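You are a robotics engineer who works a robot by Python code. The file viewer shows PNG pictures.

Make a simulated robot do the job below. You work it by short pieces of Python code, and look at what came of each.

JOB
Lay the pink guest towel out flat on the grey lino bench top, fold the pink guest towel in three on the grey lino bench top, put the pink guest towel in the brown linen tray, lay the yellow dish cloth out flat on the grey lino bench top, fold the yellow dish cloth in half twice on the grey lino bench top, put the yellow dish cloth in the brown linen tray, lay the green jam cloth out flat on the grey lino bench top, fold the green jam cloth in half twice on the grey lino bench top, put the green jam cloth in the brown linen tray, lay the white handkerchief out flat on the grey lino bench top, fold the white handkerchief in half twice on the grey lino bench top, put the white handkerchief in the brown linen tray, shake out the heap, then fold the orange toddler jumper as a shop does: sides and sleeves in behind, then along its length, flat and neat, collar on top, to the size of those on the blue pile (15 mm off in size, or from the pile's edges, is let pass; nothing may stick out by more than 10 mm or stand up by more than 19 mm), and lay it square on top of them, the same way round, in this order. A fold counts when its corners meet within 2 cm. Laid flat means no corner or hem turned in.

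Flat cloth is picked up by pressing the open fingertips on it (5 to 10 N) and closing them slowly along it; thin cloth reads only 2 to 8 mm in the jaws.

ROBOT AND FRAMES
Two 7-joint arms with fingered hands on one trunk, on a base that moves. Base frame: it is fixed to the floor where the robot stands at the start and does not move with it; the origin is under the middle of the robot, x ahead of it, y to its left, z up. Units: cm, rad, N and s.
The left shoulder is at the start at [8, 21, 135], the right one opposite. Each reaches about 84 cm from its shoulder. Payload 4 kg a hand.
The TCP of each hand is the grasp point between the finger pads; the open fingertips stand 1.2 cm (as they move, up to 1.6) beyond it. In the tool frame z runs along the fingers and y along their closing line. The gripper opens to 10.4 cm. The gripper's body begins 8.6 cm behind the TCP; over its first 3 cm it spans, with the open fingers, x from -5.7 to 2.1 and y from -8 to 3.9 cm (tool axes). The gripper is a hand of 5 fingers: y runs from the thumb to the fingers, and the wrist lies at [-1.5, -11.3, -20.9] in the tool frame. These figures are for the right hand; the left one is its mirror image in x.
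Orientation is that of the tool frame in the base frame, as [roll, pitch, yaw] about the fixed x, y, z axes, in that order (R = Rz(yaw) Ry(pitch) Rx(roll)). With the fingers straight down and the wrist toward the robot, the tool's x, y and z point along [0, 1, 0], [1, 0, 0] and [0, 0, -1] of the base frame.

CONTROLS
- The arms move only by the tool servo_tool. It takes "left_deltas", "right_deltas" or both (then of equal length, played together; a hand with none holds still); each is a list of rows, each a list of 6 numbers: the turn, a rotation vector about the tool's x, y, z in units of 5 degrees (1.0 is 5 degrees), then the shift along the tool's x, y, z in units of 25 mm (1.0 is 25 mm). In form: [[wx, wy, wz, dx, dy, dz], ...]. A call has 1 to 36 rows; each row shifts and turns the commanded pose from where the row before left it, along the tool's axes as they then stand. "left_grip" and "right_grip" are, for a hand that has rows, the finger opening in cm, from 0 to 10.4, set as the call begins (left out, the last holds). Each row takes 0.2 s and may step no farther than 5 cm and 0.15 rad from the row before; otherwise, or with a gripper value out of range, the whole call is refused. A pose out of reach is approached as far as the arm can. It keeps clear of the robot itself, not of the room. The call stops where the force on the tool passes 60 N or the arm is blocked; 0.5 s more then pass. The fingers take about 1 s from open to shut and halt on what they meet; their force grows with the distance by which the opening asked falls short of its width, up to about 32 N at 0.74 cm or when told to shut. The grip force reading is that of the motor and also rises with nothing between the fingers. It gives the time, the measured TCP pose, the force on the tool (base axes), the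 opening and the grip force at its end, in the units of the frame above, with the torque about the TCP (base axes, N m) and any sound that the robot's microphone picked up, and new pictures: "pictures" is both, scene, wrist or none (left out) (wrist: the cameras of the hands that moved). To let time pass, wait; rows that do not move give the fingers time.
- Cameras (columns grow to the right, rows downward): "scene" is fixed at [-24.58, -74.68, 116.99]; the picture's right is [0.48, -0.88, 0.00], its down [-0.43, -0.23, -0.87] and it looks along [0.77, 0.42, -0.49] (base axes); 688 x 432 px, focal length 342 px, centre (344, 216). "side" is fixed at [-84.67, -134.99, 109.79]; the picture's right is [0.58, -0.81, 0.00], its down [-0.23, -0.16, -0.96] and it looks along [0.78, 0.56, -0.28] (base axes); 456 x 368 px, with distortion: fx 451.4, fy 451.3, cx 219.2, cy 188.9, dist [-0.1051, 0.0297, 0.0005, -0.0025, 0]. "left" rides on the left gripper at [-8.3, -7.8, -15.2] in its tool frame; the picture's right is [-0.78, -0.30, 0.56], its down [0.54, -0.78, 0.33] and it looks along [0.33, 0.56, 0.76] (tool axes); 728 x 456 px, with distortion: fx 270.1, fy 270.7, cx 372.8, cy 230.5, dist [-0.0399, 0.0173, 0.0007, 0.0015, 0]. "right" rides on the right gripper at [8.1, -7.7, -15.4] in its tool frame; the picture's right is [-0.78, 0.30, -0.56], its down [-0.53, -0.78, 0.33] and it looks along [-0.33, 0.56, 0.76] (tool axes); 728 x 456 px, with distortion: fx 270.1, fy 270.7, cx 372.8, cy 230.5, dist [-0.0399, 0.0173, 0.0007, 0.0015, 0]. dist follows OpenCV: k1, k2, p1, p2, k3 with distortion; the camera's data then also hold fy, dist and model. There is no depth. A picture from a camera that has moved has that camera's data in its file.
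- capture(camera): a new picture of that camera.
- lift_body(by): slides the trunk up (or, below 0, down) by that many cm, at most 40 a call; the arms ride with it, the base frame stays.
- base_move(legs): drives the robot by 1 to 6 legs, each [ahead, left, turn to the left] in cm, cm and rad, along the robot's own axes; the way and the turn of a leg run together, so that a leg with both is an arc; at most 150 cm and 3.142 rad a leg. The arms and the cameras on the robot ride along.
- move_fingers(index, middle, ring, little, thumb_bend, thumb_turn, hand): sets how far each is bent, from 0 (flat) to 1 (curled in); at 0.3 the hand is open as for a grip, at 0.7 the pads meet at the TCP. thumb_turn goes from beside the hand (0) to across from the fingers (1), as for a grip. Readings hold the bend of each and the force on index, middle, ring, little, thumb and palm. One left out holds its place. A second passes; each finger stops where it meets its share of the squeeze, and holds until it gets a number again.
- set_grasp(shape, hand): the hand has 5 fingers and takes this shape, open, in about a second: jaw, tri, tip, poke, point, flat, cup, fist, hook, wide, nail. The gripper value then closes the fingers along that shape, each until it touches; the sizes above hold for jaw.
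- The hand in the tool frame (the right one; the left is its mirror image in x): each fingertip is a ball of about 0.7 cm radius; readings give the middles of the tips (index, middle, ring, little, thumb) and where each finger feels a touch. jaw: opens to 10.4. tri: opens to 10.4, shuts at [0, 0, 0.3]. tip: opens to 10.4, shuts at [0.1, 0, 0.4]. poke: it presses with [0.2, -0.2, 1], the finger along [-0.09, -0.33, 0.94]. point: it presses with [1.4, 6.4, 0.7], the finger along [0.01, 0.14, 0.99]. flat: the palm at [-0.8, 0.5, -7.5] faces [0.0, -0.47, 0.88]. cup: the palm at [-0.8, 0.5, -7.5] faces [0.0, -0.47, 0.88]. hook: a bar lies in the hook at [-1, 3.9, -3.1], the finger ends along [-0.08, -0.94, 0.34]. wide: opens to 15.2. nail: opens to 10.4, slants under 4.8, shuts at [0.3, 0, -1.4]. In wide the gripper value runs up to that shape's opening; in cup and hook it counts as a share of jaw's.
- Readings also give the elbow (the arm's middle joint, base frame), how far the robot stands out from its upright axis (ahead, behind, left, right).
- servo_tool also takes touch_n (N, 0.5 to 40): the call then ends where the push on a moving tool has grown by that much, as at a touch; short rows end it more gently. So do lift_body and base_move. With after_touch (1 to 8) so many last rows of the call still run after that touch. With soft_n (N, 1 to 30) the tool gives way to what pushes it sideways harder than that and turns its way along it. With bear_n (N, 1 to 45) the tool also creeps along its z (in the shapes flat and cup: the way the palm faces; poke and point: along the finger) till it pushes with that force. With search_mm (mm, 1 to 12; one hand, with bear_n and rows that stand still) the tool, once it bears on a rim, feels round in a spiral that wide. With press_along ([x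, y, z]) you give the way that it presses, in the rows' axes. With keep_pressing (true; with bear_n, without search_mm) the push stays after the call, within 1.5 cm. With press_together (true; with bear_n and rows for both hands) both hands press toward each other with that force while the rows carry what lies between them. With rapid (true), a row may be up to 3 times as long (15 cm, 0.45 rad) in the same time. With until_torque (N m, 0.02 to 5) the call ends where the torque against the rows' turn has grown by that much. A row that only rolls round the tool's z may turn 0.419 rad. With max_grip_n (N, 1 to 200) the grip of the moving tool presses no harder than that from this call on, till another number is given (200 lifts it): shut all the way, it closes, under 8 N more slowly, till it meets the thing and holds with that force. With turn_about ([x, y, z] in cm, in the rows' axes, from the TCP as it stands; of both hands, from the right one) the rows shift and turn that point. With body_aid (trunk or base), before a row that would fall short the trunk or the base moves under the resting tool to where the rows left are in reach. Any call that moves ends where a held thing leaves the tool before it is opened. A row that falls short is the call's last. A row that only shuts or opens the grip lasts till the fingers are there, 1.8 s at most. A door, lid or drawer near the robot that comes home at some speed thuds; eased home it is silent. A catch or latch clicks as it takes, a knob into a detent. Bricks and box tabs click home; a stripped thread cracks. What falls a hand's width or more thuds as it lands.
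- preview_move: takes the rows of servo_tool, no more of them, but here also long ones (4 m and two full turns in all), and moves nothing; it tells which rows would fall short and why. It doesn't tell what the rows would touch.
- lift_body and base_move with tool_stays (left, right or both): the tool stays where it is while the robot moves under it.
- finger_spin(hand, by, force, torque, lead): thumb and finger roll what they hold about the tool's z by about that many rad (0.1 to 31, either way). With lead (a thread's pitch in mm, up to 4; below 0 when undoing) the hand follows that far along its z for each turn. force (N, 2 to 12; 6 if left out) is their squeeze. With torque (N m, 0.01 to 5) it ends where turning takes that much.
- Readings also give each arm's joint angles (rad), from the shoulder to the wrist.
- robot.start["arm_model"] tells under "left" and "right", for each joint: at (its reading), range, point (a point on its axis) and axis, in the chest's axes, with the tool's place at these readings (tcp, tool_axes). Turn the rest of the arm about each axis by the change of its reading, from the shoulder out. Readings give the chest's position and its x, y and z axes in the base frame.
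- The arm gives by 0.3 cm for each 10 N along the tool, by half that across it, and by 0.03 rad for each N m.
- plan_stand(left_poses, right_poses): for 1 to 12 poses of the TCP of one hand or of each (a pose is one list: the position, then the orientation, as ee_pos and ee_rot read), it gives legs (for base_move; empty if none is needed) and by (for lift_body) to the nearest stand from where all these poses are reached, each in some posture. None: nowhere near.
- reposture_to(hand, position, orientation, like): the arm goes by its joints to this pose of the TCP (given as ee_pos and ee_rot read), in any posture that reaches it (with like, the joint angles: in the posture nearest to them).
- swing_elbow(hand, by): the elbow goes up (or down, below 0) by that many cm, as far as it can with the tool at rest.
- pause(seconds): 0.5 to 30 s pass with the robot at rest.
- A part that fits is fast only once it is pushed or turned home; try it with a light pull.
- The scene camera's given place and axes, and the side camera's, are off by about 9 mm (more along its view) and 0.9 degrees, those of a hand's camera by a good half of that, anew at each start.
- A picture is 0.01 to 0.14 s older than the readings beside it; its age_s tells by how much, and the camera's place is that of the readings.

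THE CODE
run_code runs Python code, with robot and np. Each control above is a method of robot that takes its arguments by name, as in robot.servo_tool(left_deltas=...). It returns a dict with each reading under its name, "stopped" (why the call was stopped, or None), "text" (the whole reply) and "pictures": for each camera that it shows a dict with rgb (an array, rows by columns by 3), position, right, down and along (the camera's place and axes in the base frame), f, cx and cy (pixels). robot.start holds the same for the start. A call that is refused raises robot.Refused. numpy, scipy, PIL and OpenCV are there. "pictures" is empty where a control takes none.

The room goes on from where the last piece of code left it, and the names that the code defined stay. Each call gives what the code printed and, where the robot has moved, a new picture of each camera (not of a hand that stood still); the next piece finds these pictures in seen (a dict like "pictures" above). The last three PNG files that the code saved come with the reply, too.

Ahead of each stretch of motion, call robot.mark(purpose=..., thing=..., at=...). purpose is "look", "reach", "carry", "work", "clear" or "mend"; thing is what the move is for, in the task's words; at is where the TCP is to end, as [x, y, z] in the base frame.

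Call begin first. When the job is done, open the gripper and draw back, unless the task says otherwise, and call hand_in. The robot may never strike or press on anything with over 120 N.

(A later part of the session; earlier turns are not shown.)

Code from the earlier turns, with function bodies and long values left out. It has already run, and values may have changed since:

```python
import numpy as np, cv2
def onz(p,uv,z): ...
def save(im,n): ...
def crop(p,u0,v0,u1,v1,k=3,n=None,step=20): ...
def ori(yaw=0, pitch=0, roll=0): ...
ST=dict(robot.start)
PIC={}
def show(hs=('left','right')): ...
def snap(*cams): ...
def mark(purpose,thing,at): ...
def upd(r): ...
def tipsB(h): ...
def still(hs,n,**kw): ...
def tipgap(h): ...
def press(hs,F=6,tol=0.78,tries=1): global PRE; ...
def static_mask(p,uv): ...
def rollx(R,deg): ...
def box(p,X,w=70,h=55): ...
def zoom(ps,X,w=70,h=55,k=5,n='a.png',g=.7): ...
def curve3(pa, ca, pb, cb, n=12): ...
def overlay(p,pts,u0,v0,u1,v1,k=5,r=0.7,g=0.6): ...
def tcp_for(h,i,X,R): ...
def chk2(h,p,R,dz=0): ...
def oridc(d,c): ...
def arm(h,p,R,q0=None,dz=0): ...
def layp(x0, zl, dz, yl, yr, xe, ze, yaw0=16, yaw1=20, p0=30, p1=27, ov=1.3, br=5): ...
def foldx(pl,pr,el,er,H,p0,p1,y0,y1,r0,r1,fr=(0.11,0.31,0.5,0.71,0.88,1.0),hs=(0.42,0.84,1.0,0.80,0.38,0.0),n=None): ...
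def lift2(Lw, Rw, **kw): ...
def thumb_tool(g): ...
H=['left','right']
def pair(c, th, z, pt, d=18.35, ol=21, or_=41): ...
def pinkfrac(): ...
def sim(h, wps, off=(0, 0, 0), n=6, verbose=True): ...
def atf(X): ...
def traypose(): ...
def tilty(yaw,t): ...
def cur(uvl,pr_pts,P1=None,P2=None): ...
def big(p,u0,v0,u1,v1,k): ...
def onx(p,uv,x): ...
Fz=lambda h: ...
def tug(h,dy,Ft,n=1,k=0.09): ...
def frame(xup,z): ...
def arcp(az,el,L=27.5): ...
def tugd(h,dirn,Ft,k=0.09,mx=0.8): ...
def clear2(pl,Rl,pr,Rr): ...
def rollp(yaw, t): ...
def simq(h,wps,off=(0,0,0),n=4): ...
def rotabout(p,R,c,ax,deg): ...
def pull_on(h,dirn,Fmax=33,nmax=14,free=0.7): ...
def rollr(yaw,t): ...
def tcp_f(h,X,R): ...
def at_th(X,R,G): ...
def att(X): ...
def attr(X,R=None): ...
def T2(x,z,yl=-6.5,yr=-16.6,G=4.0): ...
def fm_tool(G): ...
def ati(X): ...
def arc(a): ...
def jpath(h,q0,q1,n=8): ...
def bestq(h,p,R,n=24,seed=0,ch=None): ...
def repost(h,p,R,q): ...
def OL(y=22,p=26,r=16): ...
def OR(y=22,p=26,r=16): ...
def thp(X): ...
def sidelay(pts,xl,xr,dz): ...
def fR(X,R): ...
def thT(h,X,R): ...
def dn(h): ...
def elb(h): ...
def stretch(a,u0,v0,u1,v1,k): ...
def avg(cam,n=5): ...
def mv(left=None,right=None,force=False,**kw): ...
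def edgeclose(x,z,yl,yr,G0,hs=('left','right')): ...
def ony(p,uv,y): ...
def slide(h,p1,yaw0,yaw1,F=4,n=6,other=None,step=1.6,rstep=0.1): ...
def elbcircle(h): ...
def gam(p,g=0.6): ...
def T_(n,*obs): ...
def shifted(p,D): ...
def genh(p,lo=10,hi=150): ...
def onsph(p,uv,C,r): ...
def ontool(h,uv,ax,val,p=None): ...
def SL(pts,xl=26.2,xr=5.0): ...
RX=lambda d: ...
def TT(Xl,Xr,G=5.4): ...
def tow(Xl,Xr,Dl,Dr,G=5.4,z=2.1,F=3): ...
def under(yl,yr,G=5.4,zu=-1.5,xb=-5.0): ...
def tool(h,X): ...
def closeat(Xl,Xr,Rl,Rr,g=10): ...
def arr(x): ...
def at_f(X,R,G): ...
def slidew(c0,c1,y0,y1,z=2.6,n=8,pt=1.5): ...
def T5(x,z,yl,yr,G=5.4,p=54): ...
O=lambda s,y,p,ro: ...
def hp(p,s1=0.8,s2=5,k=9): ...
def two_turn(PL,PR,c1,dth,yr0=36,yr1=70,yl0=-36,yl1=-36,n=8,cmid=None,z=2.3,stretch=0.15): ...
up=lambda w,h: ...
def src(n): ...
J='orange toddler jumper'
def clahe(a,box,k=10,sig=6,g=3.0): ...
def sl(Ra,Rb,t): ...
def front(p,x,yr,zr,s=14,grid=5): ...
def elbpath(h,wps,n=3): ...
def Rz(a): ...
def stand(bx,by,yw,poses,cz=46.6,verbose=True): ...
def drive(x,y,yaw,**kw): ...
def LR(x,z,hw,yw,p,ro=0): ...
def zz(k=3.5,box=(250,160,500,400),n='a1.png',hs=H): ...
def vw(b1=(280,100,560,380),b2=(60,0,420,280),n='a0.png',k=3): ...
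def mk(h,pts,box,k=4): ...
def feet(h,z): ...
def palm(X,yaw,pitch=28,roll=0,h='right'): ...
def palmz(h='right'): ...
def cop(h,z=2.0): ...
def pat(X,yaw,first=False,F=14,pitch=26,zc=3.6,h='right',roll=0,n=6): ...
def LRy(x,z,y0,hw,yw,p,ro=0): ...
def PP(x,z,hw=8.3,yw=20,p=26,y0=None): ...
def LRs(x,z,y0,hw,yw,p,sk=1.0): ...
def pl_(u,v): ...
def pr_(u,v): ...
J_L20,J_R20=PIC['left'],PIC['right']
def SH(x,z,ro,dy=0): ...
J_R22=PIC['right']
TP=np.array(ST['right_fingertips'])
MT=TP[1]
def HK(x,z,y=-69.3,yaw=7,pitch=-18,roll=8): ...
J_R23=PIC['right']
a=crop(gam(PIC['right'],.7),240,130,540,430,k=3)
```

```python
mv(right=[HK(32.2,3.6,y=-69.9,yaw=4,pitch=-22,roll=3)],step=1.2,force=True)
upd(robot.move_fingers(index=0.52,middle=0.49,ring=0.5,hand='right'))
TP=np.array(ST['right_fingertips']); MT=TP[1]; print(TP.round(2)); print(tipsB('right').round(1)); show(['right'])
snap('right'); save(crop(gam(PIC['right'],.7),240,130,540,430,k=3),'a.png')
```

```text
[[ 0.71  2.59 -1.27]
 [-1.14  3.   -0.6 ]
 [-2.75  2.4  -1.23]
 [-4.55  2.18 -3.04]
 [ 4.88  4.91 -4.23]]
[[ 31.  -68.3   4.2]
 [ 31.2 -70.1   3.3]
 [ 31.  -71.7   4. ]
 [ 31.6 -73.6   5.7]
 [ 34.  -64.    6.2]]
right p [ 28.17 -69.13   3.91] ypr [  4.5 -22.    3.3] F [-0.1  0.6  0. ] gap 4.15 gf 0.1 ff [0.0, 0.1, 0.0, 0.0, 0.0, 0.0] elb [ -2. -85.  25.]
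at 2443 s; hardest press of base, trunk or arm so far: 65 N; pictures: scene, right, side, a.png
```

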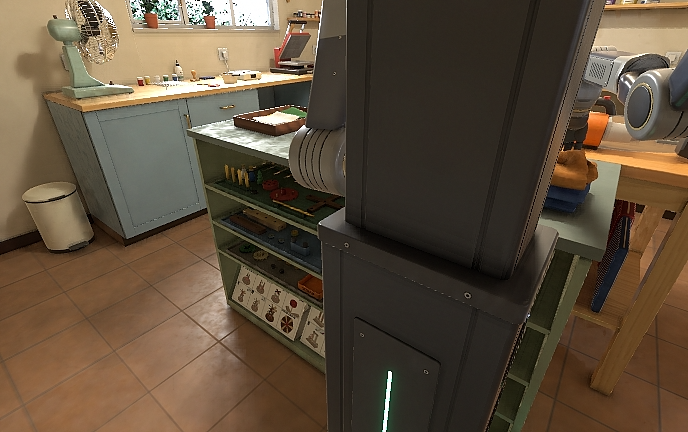

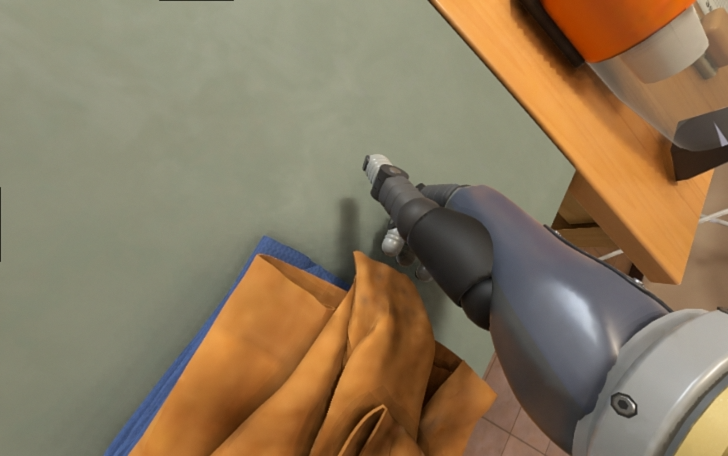

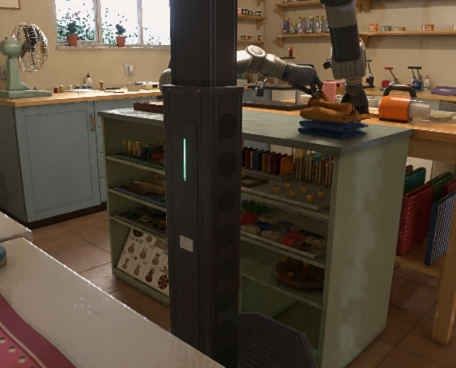

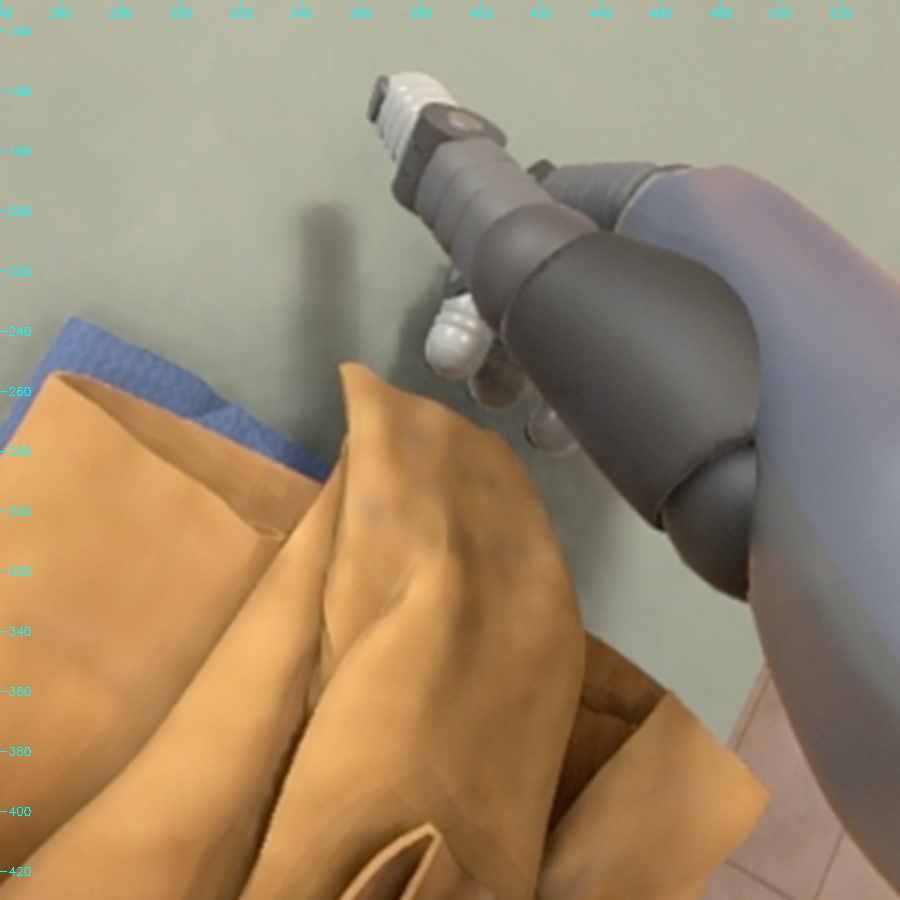

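```python
K=dict(y=-69.9,yaw=2,pitch=-20,roll=0)
mv(right=[HK(31.4,1.6,**K),HK(30.6,1.5,**K),HK(28.6,1.5,**K)],step=0.7,touch_n=7,force=True)
show(['right']); print(tipsB('right').round(1))
snap('right'); a=crop(gam(PIC['right'],.7),240,130,540,430,k=3)
if tipsB('right')[1][0]<29.5:
    mv(right=[HK(28.9,3.2,**K),HK(29.7,5.5,**K),HK(29.7,7.5,**K)],step=0.9,force=True)
show(['right']); print(tipsB('right').round(1))
avg('right',3); save(np.hstack([a,crop(gam(PIC['right'],.7),240,130,540,430,k=3)]),'a.png')
avg('side',3); save(crop(gam(PIC['side'],.7),290,80,390,150,k=8),'b.png')
```

```text
right p [ 25.75 -68.89   2.17] ypr [  1.9 -19.7   0.1] F [2.1 0.  4.3] gap 5.1 gf 1.9 ff [0.2, 3.1, 0.1, 0.1, 0.0, 0.0] elb [ -4. -85.  23.]
[[ 27.5 -68.2   1.8]
 [ 28.2 -69.8   1.7]
 [ 28.5 -71.5   1.6]
 [ 29.  -73.3   4.3]
 [ 31.6 -63.8   4.5]]
right p [ 26.63 -68.83   7.89] ypr [  2.  -20.4  -0.1] F [0.6 0.1 0.4] gap 5.1 gf 0.1 ff [0.0, 0.0, 0.0, 0.0, 0.0, 0.0] elb [ -2. -85.  24.]
[[ 29.3 -68.1   6.5]
 [ 29.7 -69.8   6.3]
 [ 29.9 -71.4   6.7]
 [ 29.9 -73.3  10. ]
 [ 32.5 -63.7  10.1]]
at 2448 s; hardest press of base, trunk or arm so far: 65 N; pictures: scene, right, side, a.png, b.png
```

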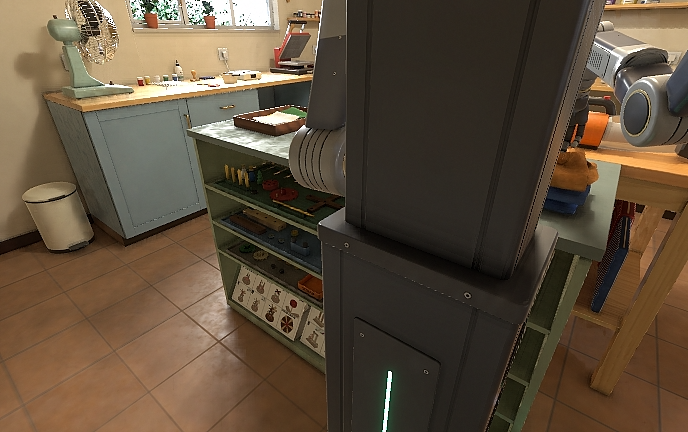

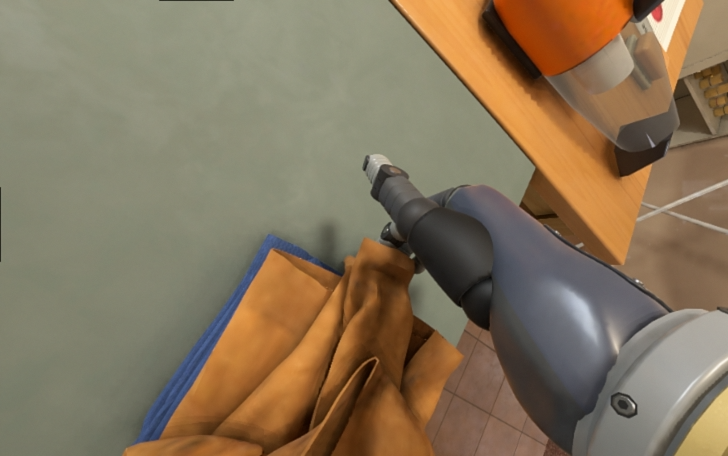

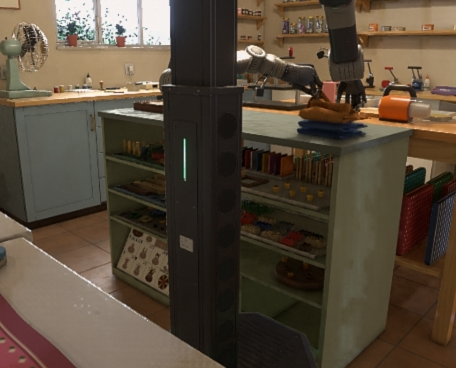

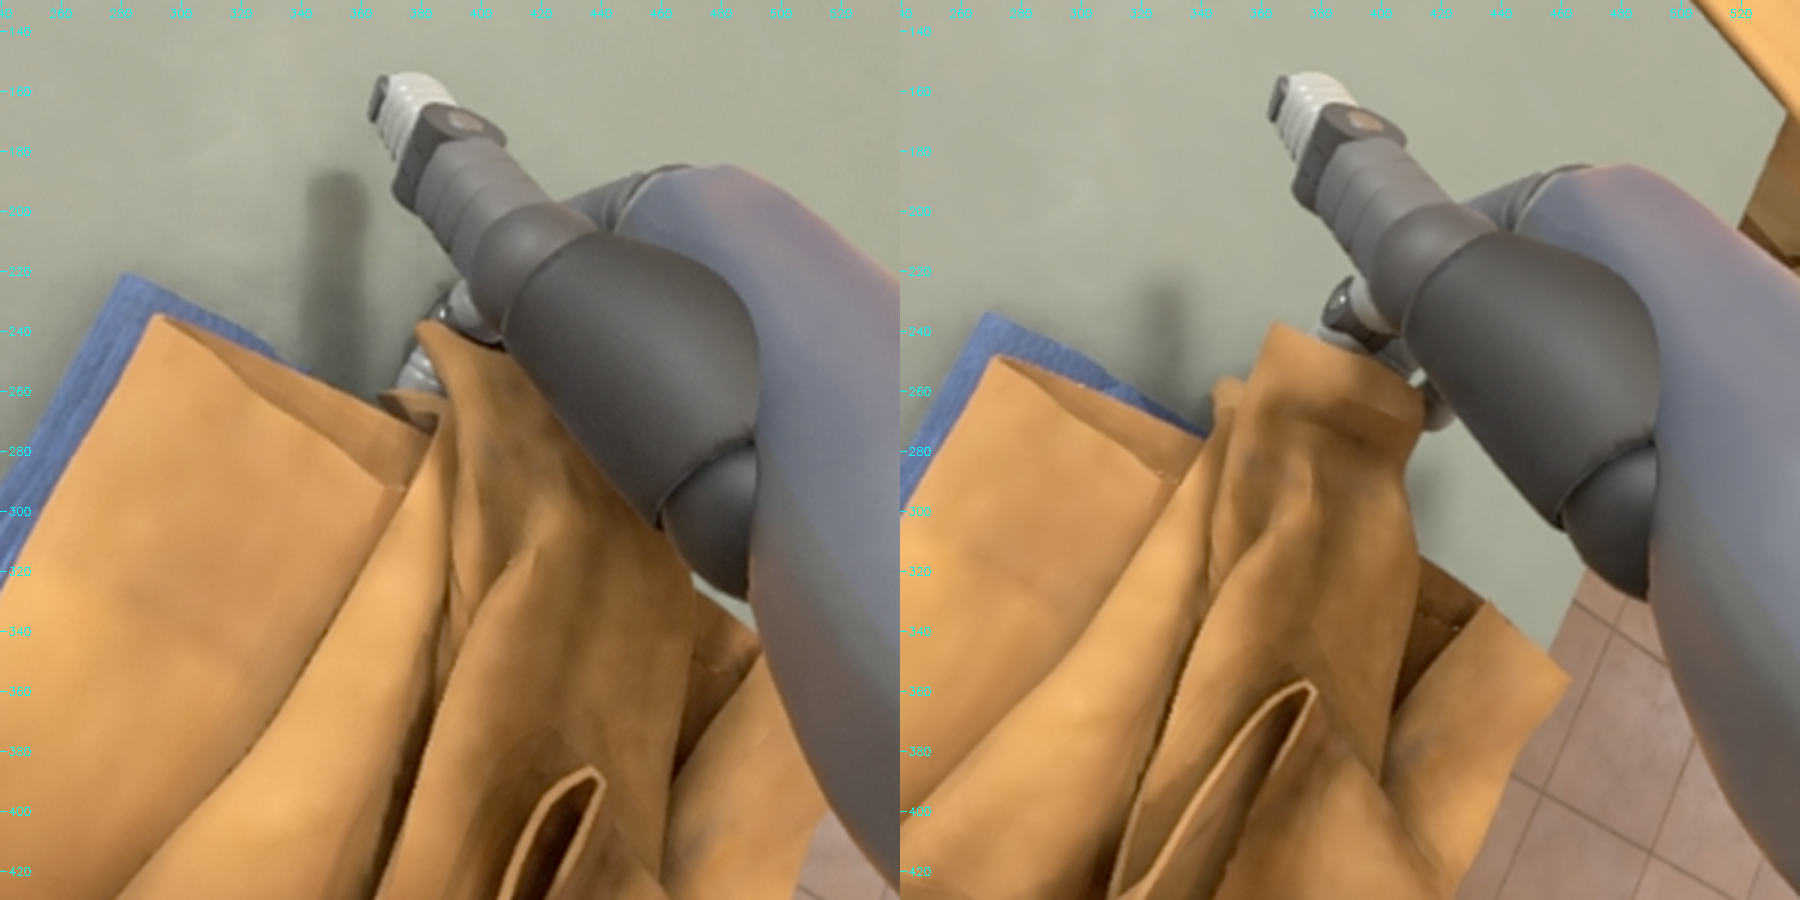

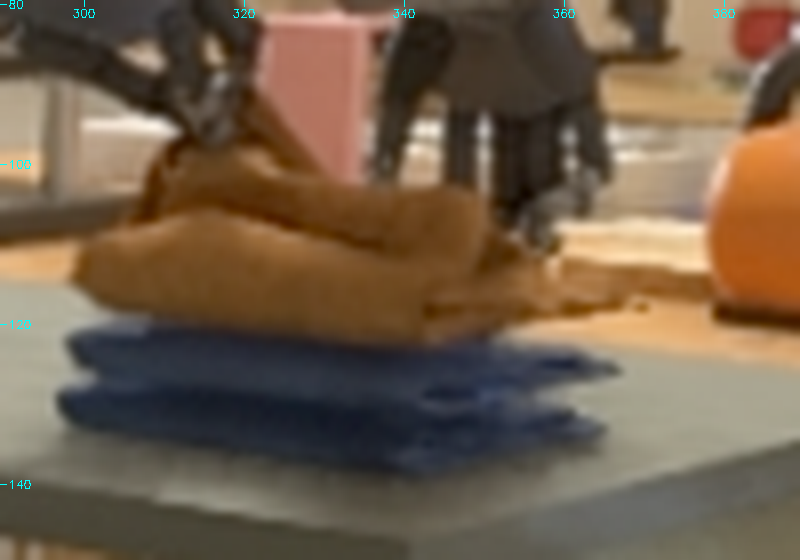

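```python
J_R24=PIC['right']
print('low ray',[onz(J_R24,(349,256),z).round(1) for z in (2,4,6)])
still(['right'],1); TP=np.array(ST['right_fingertips']); MT=TP[1]; print(TP.round(2))
K=dict(y=-69.6,yaw=0,pitch=-28,roll=0)
mark('mend',J,HK(26.6,9.6,**K)[0])
mv(left=[([13.8,-65.3,16],ori(-88,11,58)),([13,-65.5,17.5],ori(-88,11,60))],right=[HK(28.4,8.3,y=-69.7,yaw=1,pitch=-24,roll=0),HK(26.6,9.6,**K)],step=0.8,force=True)
show(H); print(tipsB('right').round(1))
avg('right',3); save(crop(gam(PIC['right'],.7),180,156,540,456,k=3),'a.png')
avg('side',3); save(crop(gam(PIC['side'],.7),290,70,390,150,k=8),'b.png')
```

```text
low ray [array([ 27.9, -67.8,   2. ]), array([ 27.6, -67.1,   4. ]), array([ 27.3, -66.5,   6. ])]
[[ 0.6   3.    0.41]
 [-1.09  3.39  0.44]
 [-2.66  3.42 -0.01]
 [-4.55  2.18 -3.04]
 [ 4.88  4.91 -4.23]]
left p [ 12.92 -65.41  17.63] ypr [-88.1  10.8  60. ] F [ 0.2 -0.7  0.5] gap 0.0 gf 9.5 ff [0.0, 0.0, 0.1, 0.0, 0.0, 0.0] elb [-34. -51.  19.]
right p [ 23.62 -68.49  11.68] ypr [  0.  -28.2  -0.3] F [0.2 0.  0. ] gap 5.1 gf 0.0 ff [0.1, 0.0, 0.1, 0.0, 0.0, 0.0] elb [ -1. -84.  25.]
[[ 26.1 -67.9   9.9]
 [ 26.4 -69.6   9.7]
 [ 26.6 -71.1  10.1]
 [ 27.  -73.   13.4]
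 [ 29.9 -63.6  13.1]]
at 2450 s; hardest press of base, trunk or arm so far: 65 N; pictures: scene, right, left, side, a.png, b.png
```

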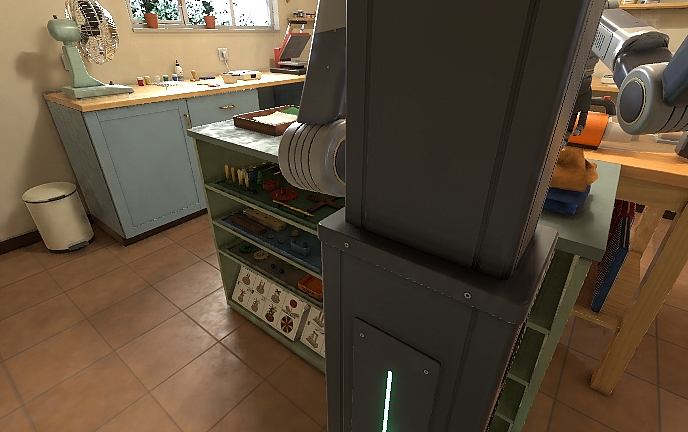

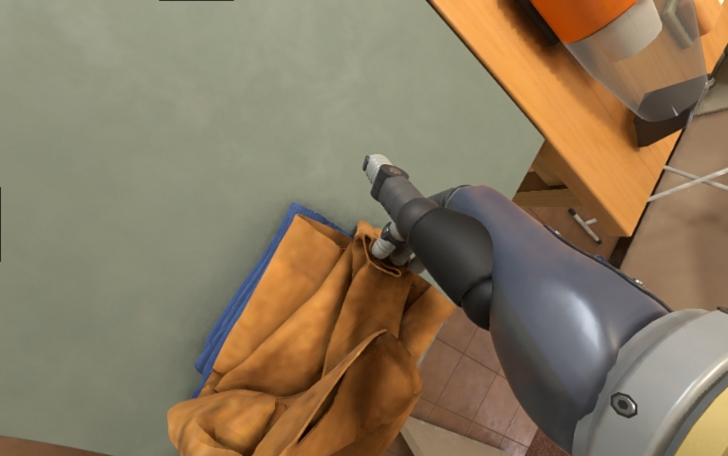

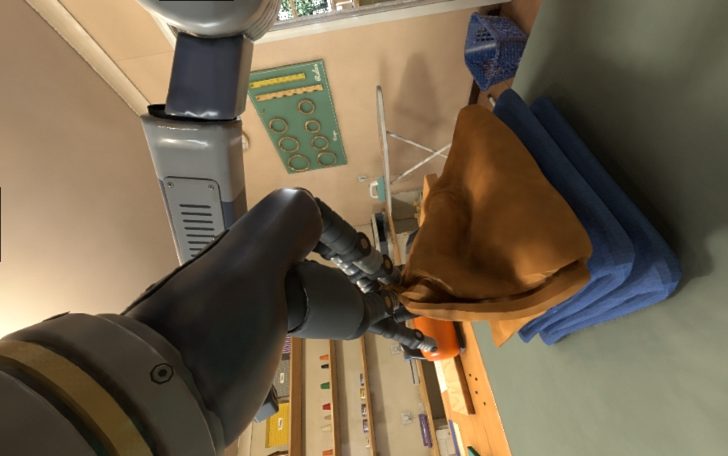

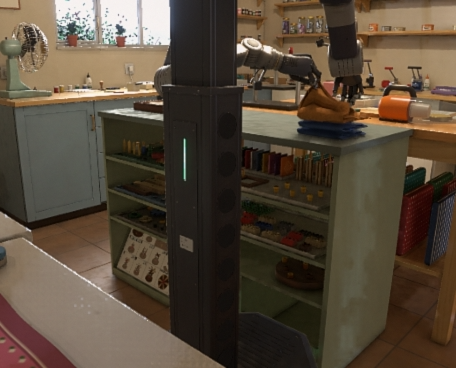

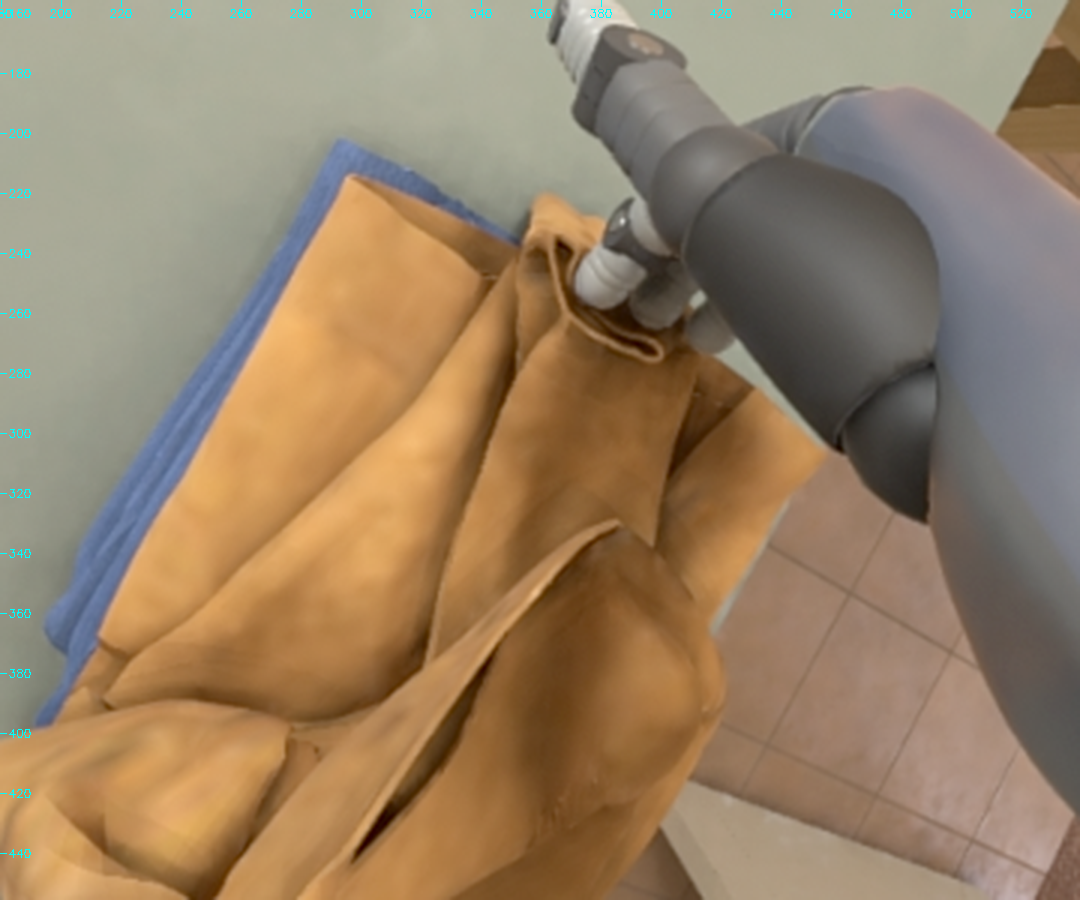

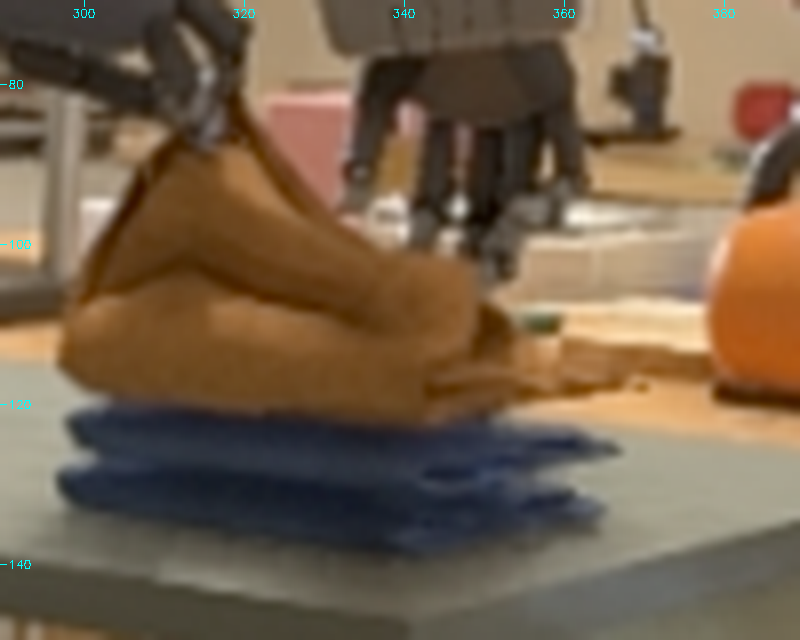

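```python
J_R25=PIC['right']
print('Rcollar ray',[onz(J_R25,(385,330),z).round(1) for z in (9,11,13)])
T_('lowL',(J_R25,(360,221)),(J_R24,(349,256)))
K=dict(y=-69.3,yaw=0,pitch=-30,roll=0)
mark('mend',J,HK(22.6,8.5,**K)[0])
mv(right=[HK(24.8,9.3,**K),HK(23.4,8.8,**K),HK(22.5,8.4,**K)],step=0.7,force=True,touch_n=5)
show(['right']); print(tipsB('right').round(1))
avg('right',3); save(crop(gam(PIC['right'],.7),220,126,540,426,k=3),'a.png')
```

```text
Rcollar ray [array([ 20.7, -72.4,   9. ]), array([ 21.1, -71.1,  11. ]), array([ 21.4, -69.8,  13. ])]
lowL [ 27.8 -67.5   2.8] [0.02, 0.02]
right p [ 19.99 -68.18  10.37] ypr [  0.3 -29.7   0.1] F [-0.7 -0.1  0.3] gap 5.1 gf 0.0 ff [0.1, 0.0, 0.0, 0.0, 0.0, 0.0] elb [ -4. -84.  23.]
[[ 22.4 -67.6   8.5]
 [ 22.7 -69.3   8.3]
 [ 23.  -70.8   8.7]
 [ 23.4 -72.7  11.9]
 [ 26.3 -63.3  11.6]]
at 2453 s; hardest press of base, trunk or arm so far: 65 N; pictures: scene, right, side, a.png
```

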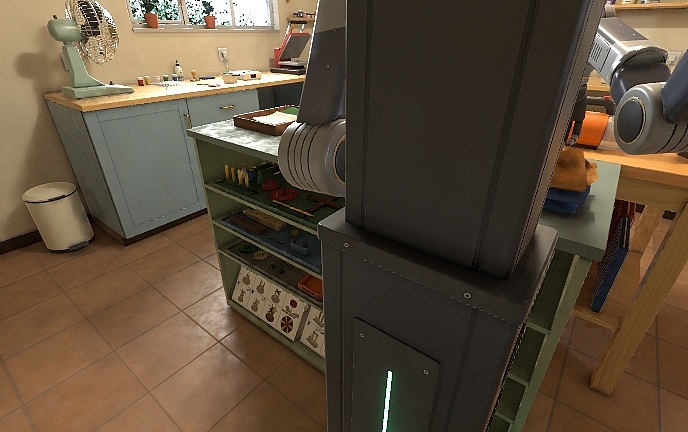

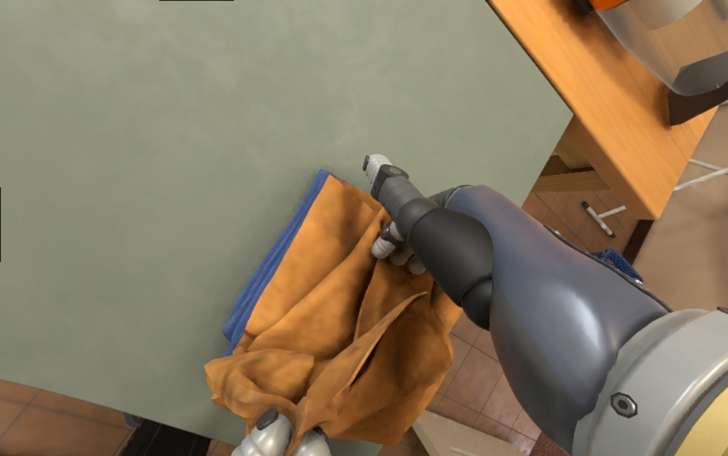

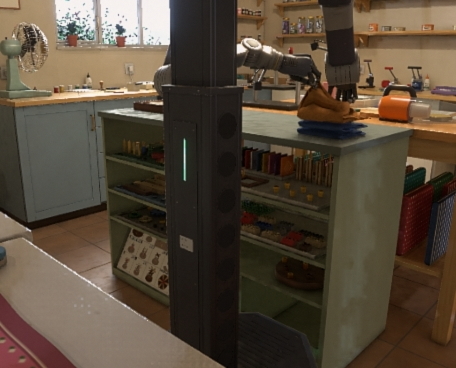

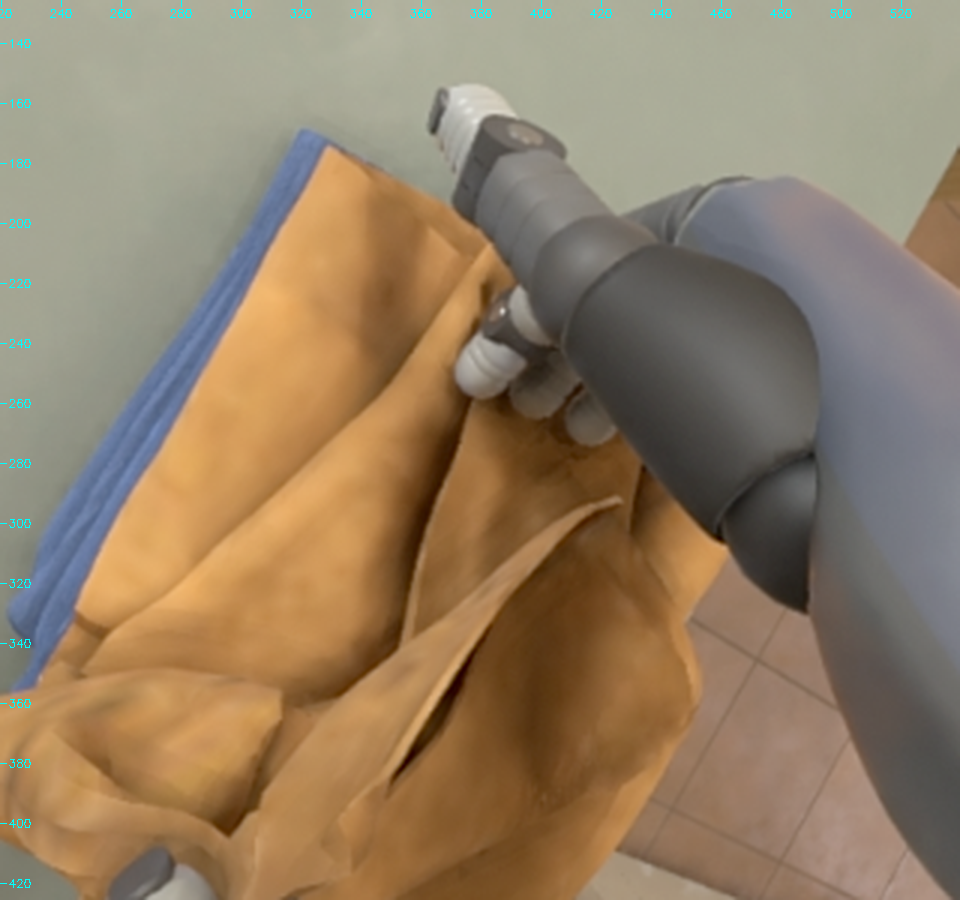

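```python
mv(right=[HK(22.0,7.9,**K),HK(21.6,7.3,**K)],step=0.4,force=True,touch_n=5)
show(['right']); print(tipsB('right').round(1))
mark('mend',J,HK(33,7,**K)[0])
mv(right=[HK(22.8,9.6,**K),HK(27,11.2,**K),HK(32.5,9,y=-69.5,yaw=0,pitch=-26,roll=0)],step=2,force=True)
show(['right']); print(tipsB('right').round(1))
avg('right',3); save(crop(gam(PIC['right'],.7),180,186,500,456,k=4),'a.png')
```

```text
right p [ 18.63 -68.4    9.48] ypr [ -0.4 -30.1  -0.1] F [ 0.3 -0.8  2.5] gap 5.1 gf 0.0 ff [0.0, 0.0, 0.0, 0.0, 0.0, 0.0] elb [ -4. -84.  22.]
[[ 21.  -67.8   7.6]
 [ 21.3 -69.5   7.4]
 [ 21.6 -71.1   7.8]
 [ 22.  -73.   11. ]
 [ 25.  -63.6  10.7]]
stopped: stopped in row 6 (right hand): the held thing left the tool; the commanded pose is now the measured one
right p [ 24.5  -68.13  13.19] ypr [  0.3 -30.3   0.1] F [-0.2  0.7  0.7] gap 5.1 gf 0.1 ff [0.0, 0.0, 0.0, 0.1, 0.0, 0.0] elb [  0. -83.  27.]
STOPPED stopped in row 6 (right hand): the held thing left the tool; the commanded pose is now the measured one
[[ 26.9 -67.5  11.3]
 [ 27.2 -69.2  11.1]
 [ 27.5 -70.8  11.5]
 [ 27.9 -72.7  14.7]
 [ 30.9 -63.2  14.4]]
at 2457 s; hardest press of base, trunk or arm so far: 65 N; pictures: scene, right, side, a.png
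```

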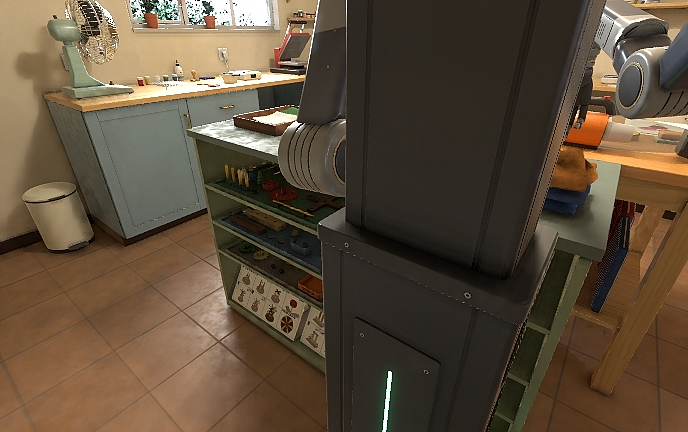

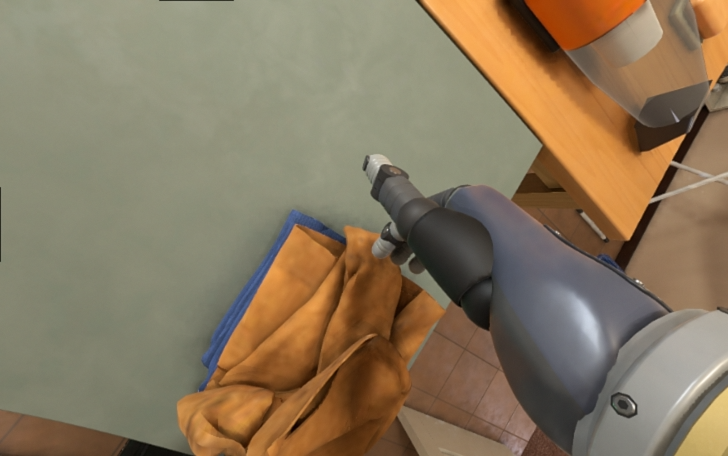

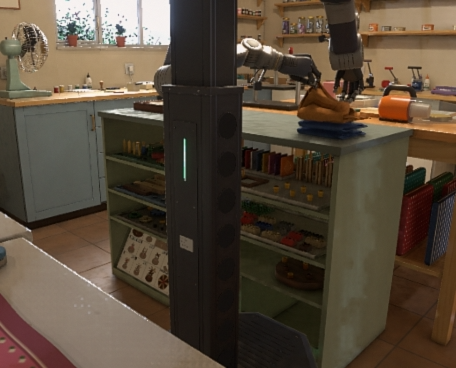

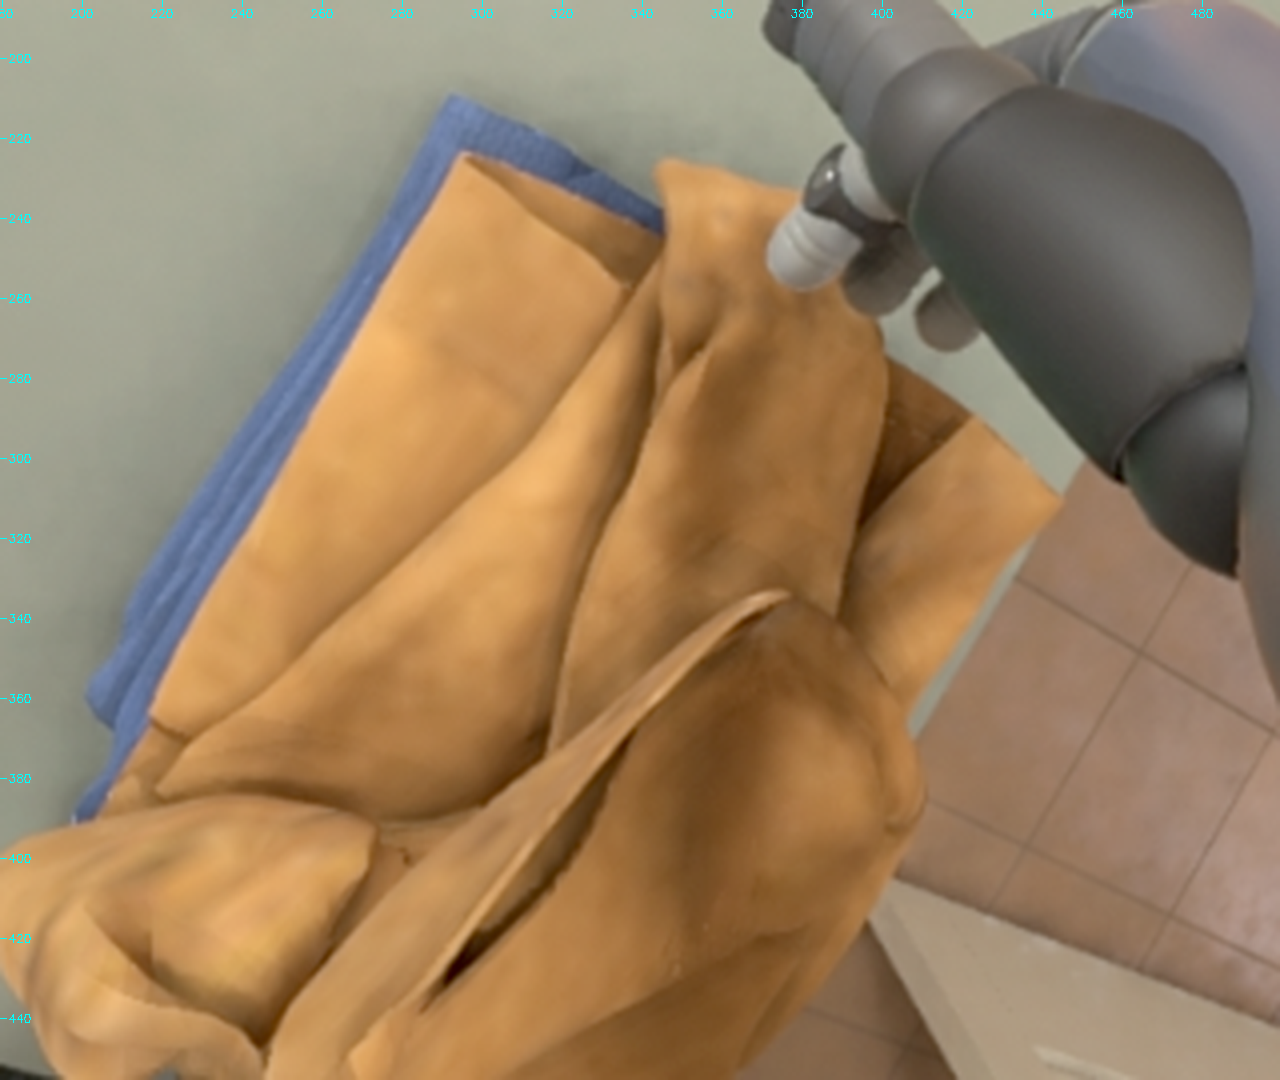

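```python
J_R26=PIC['right']
K=dict(y=-69.0,yaw=0,pitch=-30,roll=0)
mark('mend',J,HK(33,2.5,**K)[0])
mv(right=[HK(32,9.5,**K),HK(33.2,3.0,**K)],step=2.5,force=True)
show(['right']); print(tipsB('right').round(1))
avg('right',5); J_R27=PIC['right']; save(crop(gam(PIC['right'],.7),220,230,440,400,k=6),'a.png')
```

```text
right p [ 30.54 -67.89   5.02] ypr [  0.2 -29.8  -0.1] F [ 0.4 -0.4  0.2] gap 5.1 gf 0.1 ff [0.0, 0.0, 0.0, 0.0, 0.0, 0.0] elb [  3. -81.  34.]
[[ 32.9 -67.3   3.2]
 [ 33.3 -69.    3. ]
 [ 33.5 -70.5   3.3]
 [ 34.  -72.4   6.6]
 [ 36.9 -63.    6.2]]
at 2458 s; hardest press of base, trunk or arm so far: 65 N; pictures: scene, right, side, a.png
```

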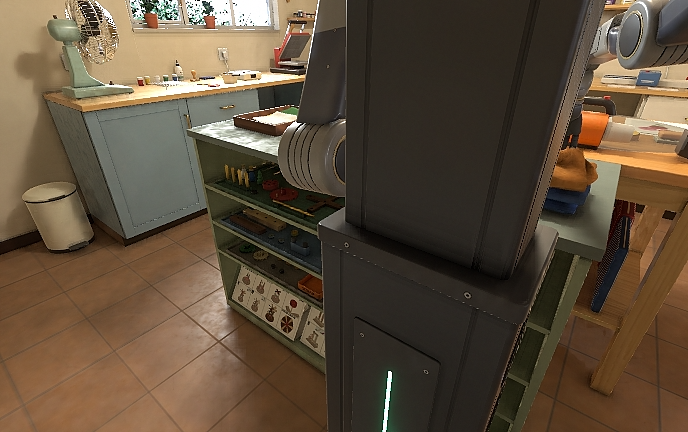

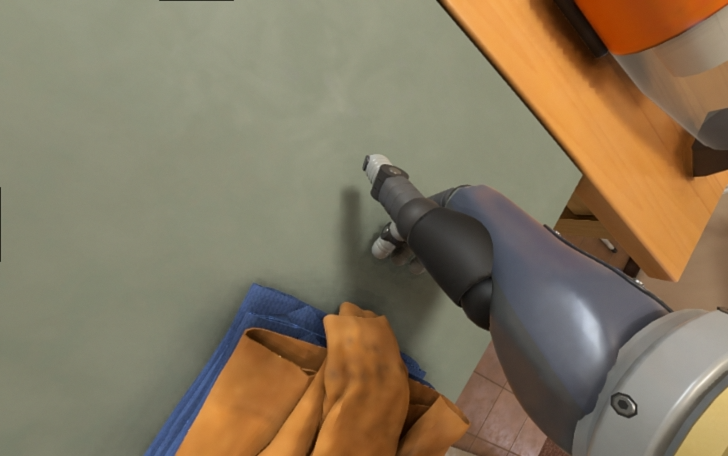

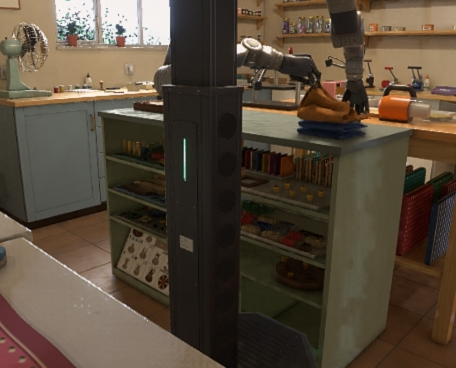

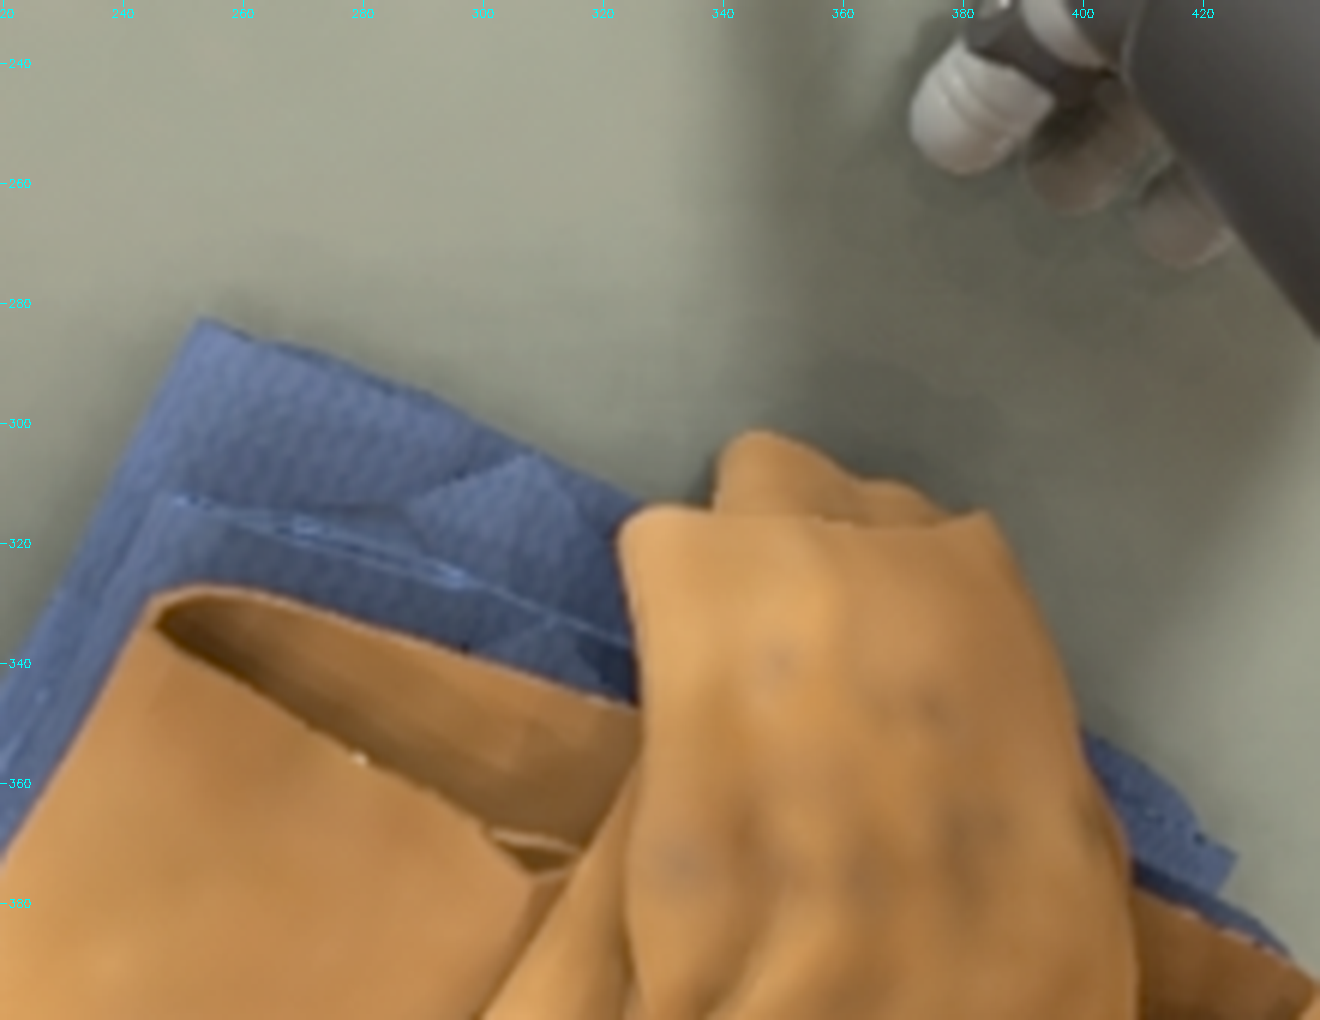

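```python
T_('upL',(J_R27,(325,315)),(J_R26,(344.5,226)))
T_('lowL',(J_R27,(343,302.5)),(J_R25,(360,221)))
T_('blueLowL',(J_R27,(253.5,282.5)),(J_R26,(293,209.5)))
T_('hemL',(J_R27,(245,331)),(J_R26,(295.5,223.5)))
print('upR',[onz(J_R27,(384,315),z).round(1) for z in (3,5,7)])
print('low mid',[onz(J_R27,(370,311),z).round(1) for z in (1,2,3)])
print('blue edge low',[onz(J_R27,(326,312),z).round(1) for z in (1,2,3)])
print('blue edge top',[onz(J_R27,(325,336),z).round(1) for z in (4,5,6)])
print('hem edge',[onz(J_R27,(325,347),z).round(1) for z in (6,6.5)])
```

```text
upL [ 27.1 -65.8   5.2] [0.08, 0.08]
lowL [ 27.8 -67.6   2.3] [0.11, 0.11]
blueLowL [ 25.8 -61.3   1.5] [0.07, 0.07]
hemL [ 24.9 -61.8   7. ] [0.05, 0.05]
upR [array([ 28.5, -70.7,   3. ]), array([ 28.8, -69.5,   5. ]), array([ 29.2, -68.3,   7. ])]
low mid [array([ 28. , -70.5,   1. ]), array([ 28.1, -70. ,   2. ]), array([ 28.3, -69.4,   3. ])]
blue edge low [array([ 26.2, -67.2,   1. ]), array([ 26.5, -66.8,   2. ]), array([ 26.7, -66.5,   3. ])]
blue edge top [array([ 25.5, -67. ,   4. ]), array([ 25.8, -66.5,   5. ]), array([ 26.2, -66.1,   6. ])]
hem edge [array([ 25.6, -66.5,   6. ]), array([ 25.7, -66.3,   6.5])]
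at 2458 s; hardest press of base, trunk or arm so far: 65 N; pictures: none, as the robot has not moved
```

```python
K=dict(y=-69.2,yaw=-8,pitch=-27,roll=0)
mark('mend',J,HK(27.4,4.6,**K)[0])
mv(right=[HK(31,1.6,**K),HK(29.6,1.38,**K),HK(27.45,1.38,**K)],step=0.8,force=True,touch_n=5)
show(['right']); print(tipsB('right').round(2))
snap('right'); a=crop(gam(PIC['right'],.7),280,170,480,370,k=4)
if tipsB('right')[1][0]<28.2:
    mv(right=[HK(27.45,3,**K),HK(27.7,4.8,**K)],step=0.7,force=True)
show(['right']); print(tipsB('right').round(2))
avg('right',3); save(np.hstack([a,crop(gam(PIC['right'],.7),280,170,480,370,k=4)]),'a.png')
```

```text
stopped: stopped in row 9 (right hand): the force on the tool changed by as much as was asked; the commanded pose now lies on the row's line, as far along as the tool got
right p [ 24.99 -67.67   3.55] ypr [ -8.3 -26.7   0.1] F [0.7 0.8 3.3] gap 5.07 gf 1.7 ff [0.0, 2.9, 0.0, 0.0, 0.1, 0.0] elb [ -2. -83.  25.]
STOPPED stopped in row 9 (right hand): the force on the tool changed by as much as was asked; the commanded pose now lies on the row's line, as far along as the tool got
[[ 27.55 -67.44   1.83]
 [ 27.69 -69.28   1.75]
 [ 27.63 -70.75   2.02]
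 [ 27.61 -72.66   5.28]
 [ 31.92 -63.76   5.12]]
right p [ 25.06 -67.82   6.55] ypr [ -7.9 -27.7  -0.2] F [ 0.7  0.8 -1. ] gap 5.08 gf 0.0 ff [0.1, 0.0, 0.1, 0.0, 0.0, 0.0] elb [ -1. -83.  25.]
[[ 27.69 -67.63   4.73]
 [ 27.7  -69.33   4.58]
 [ 27.7  -70.88   4.98]
 [ 27.76 -72.78   8.24]
 [ 31.98 -63.84   8.  ]]
at 2464 s; hardest press of base, trunk or arm so far: 65 N; pictures: scene, right, side, a.png
```

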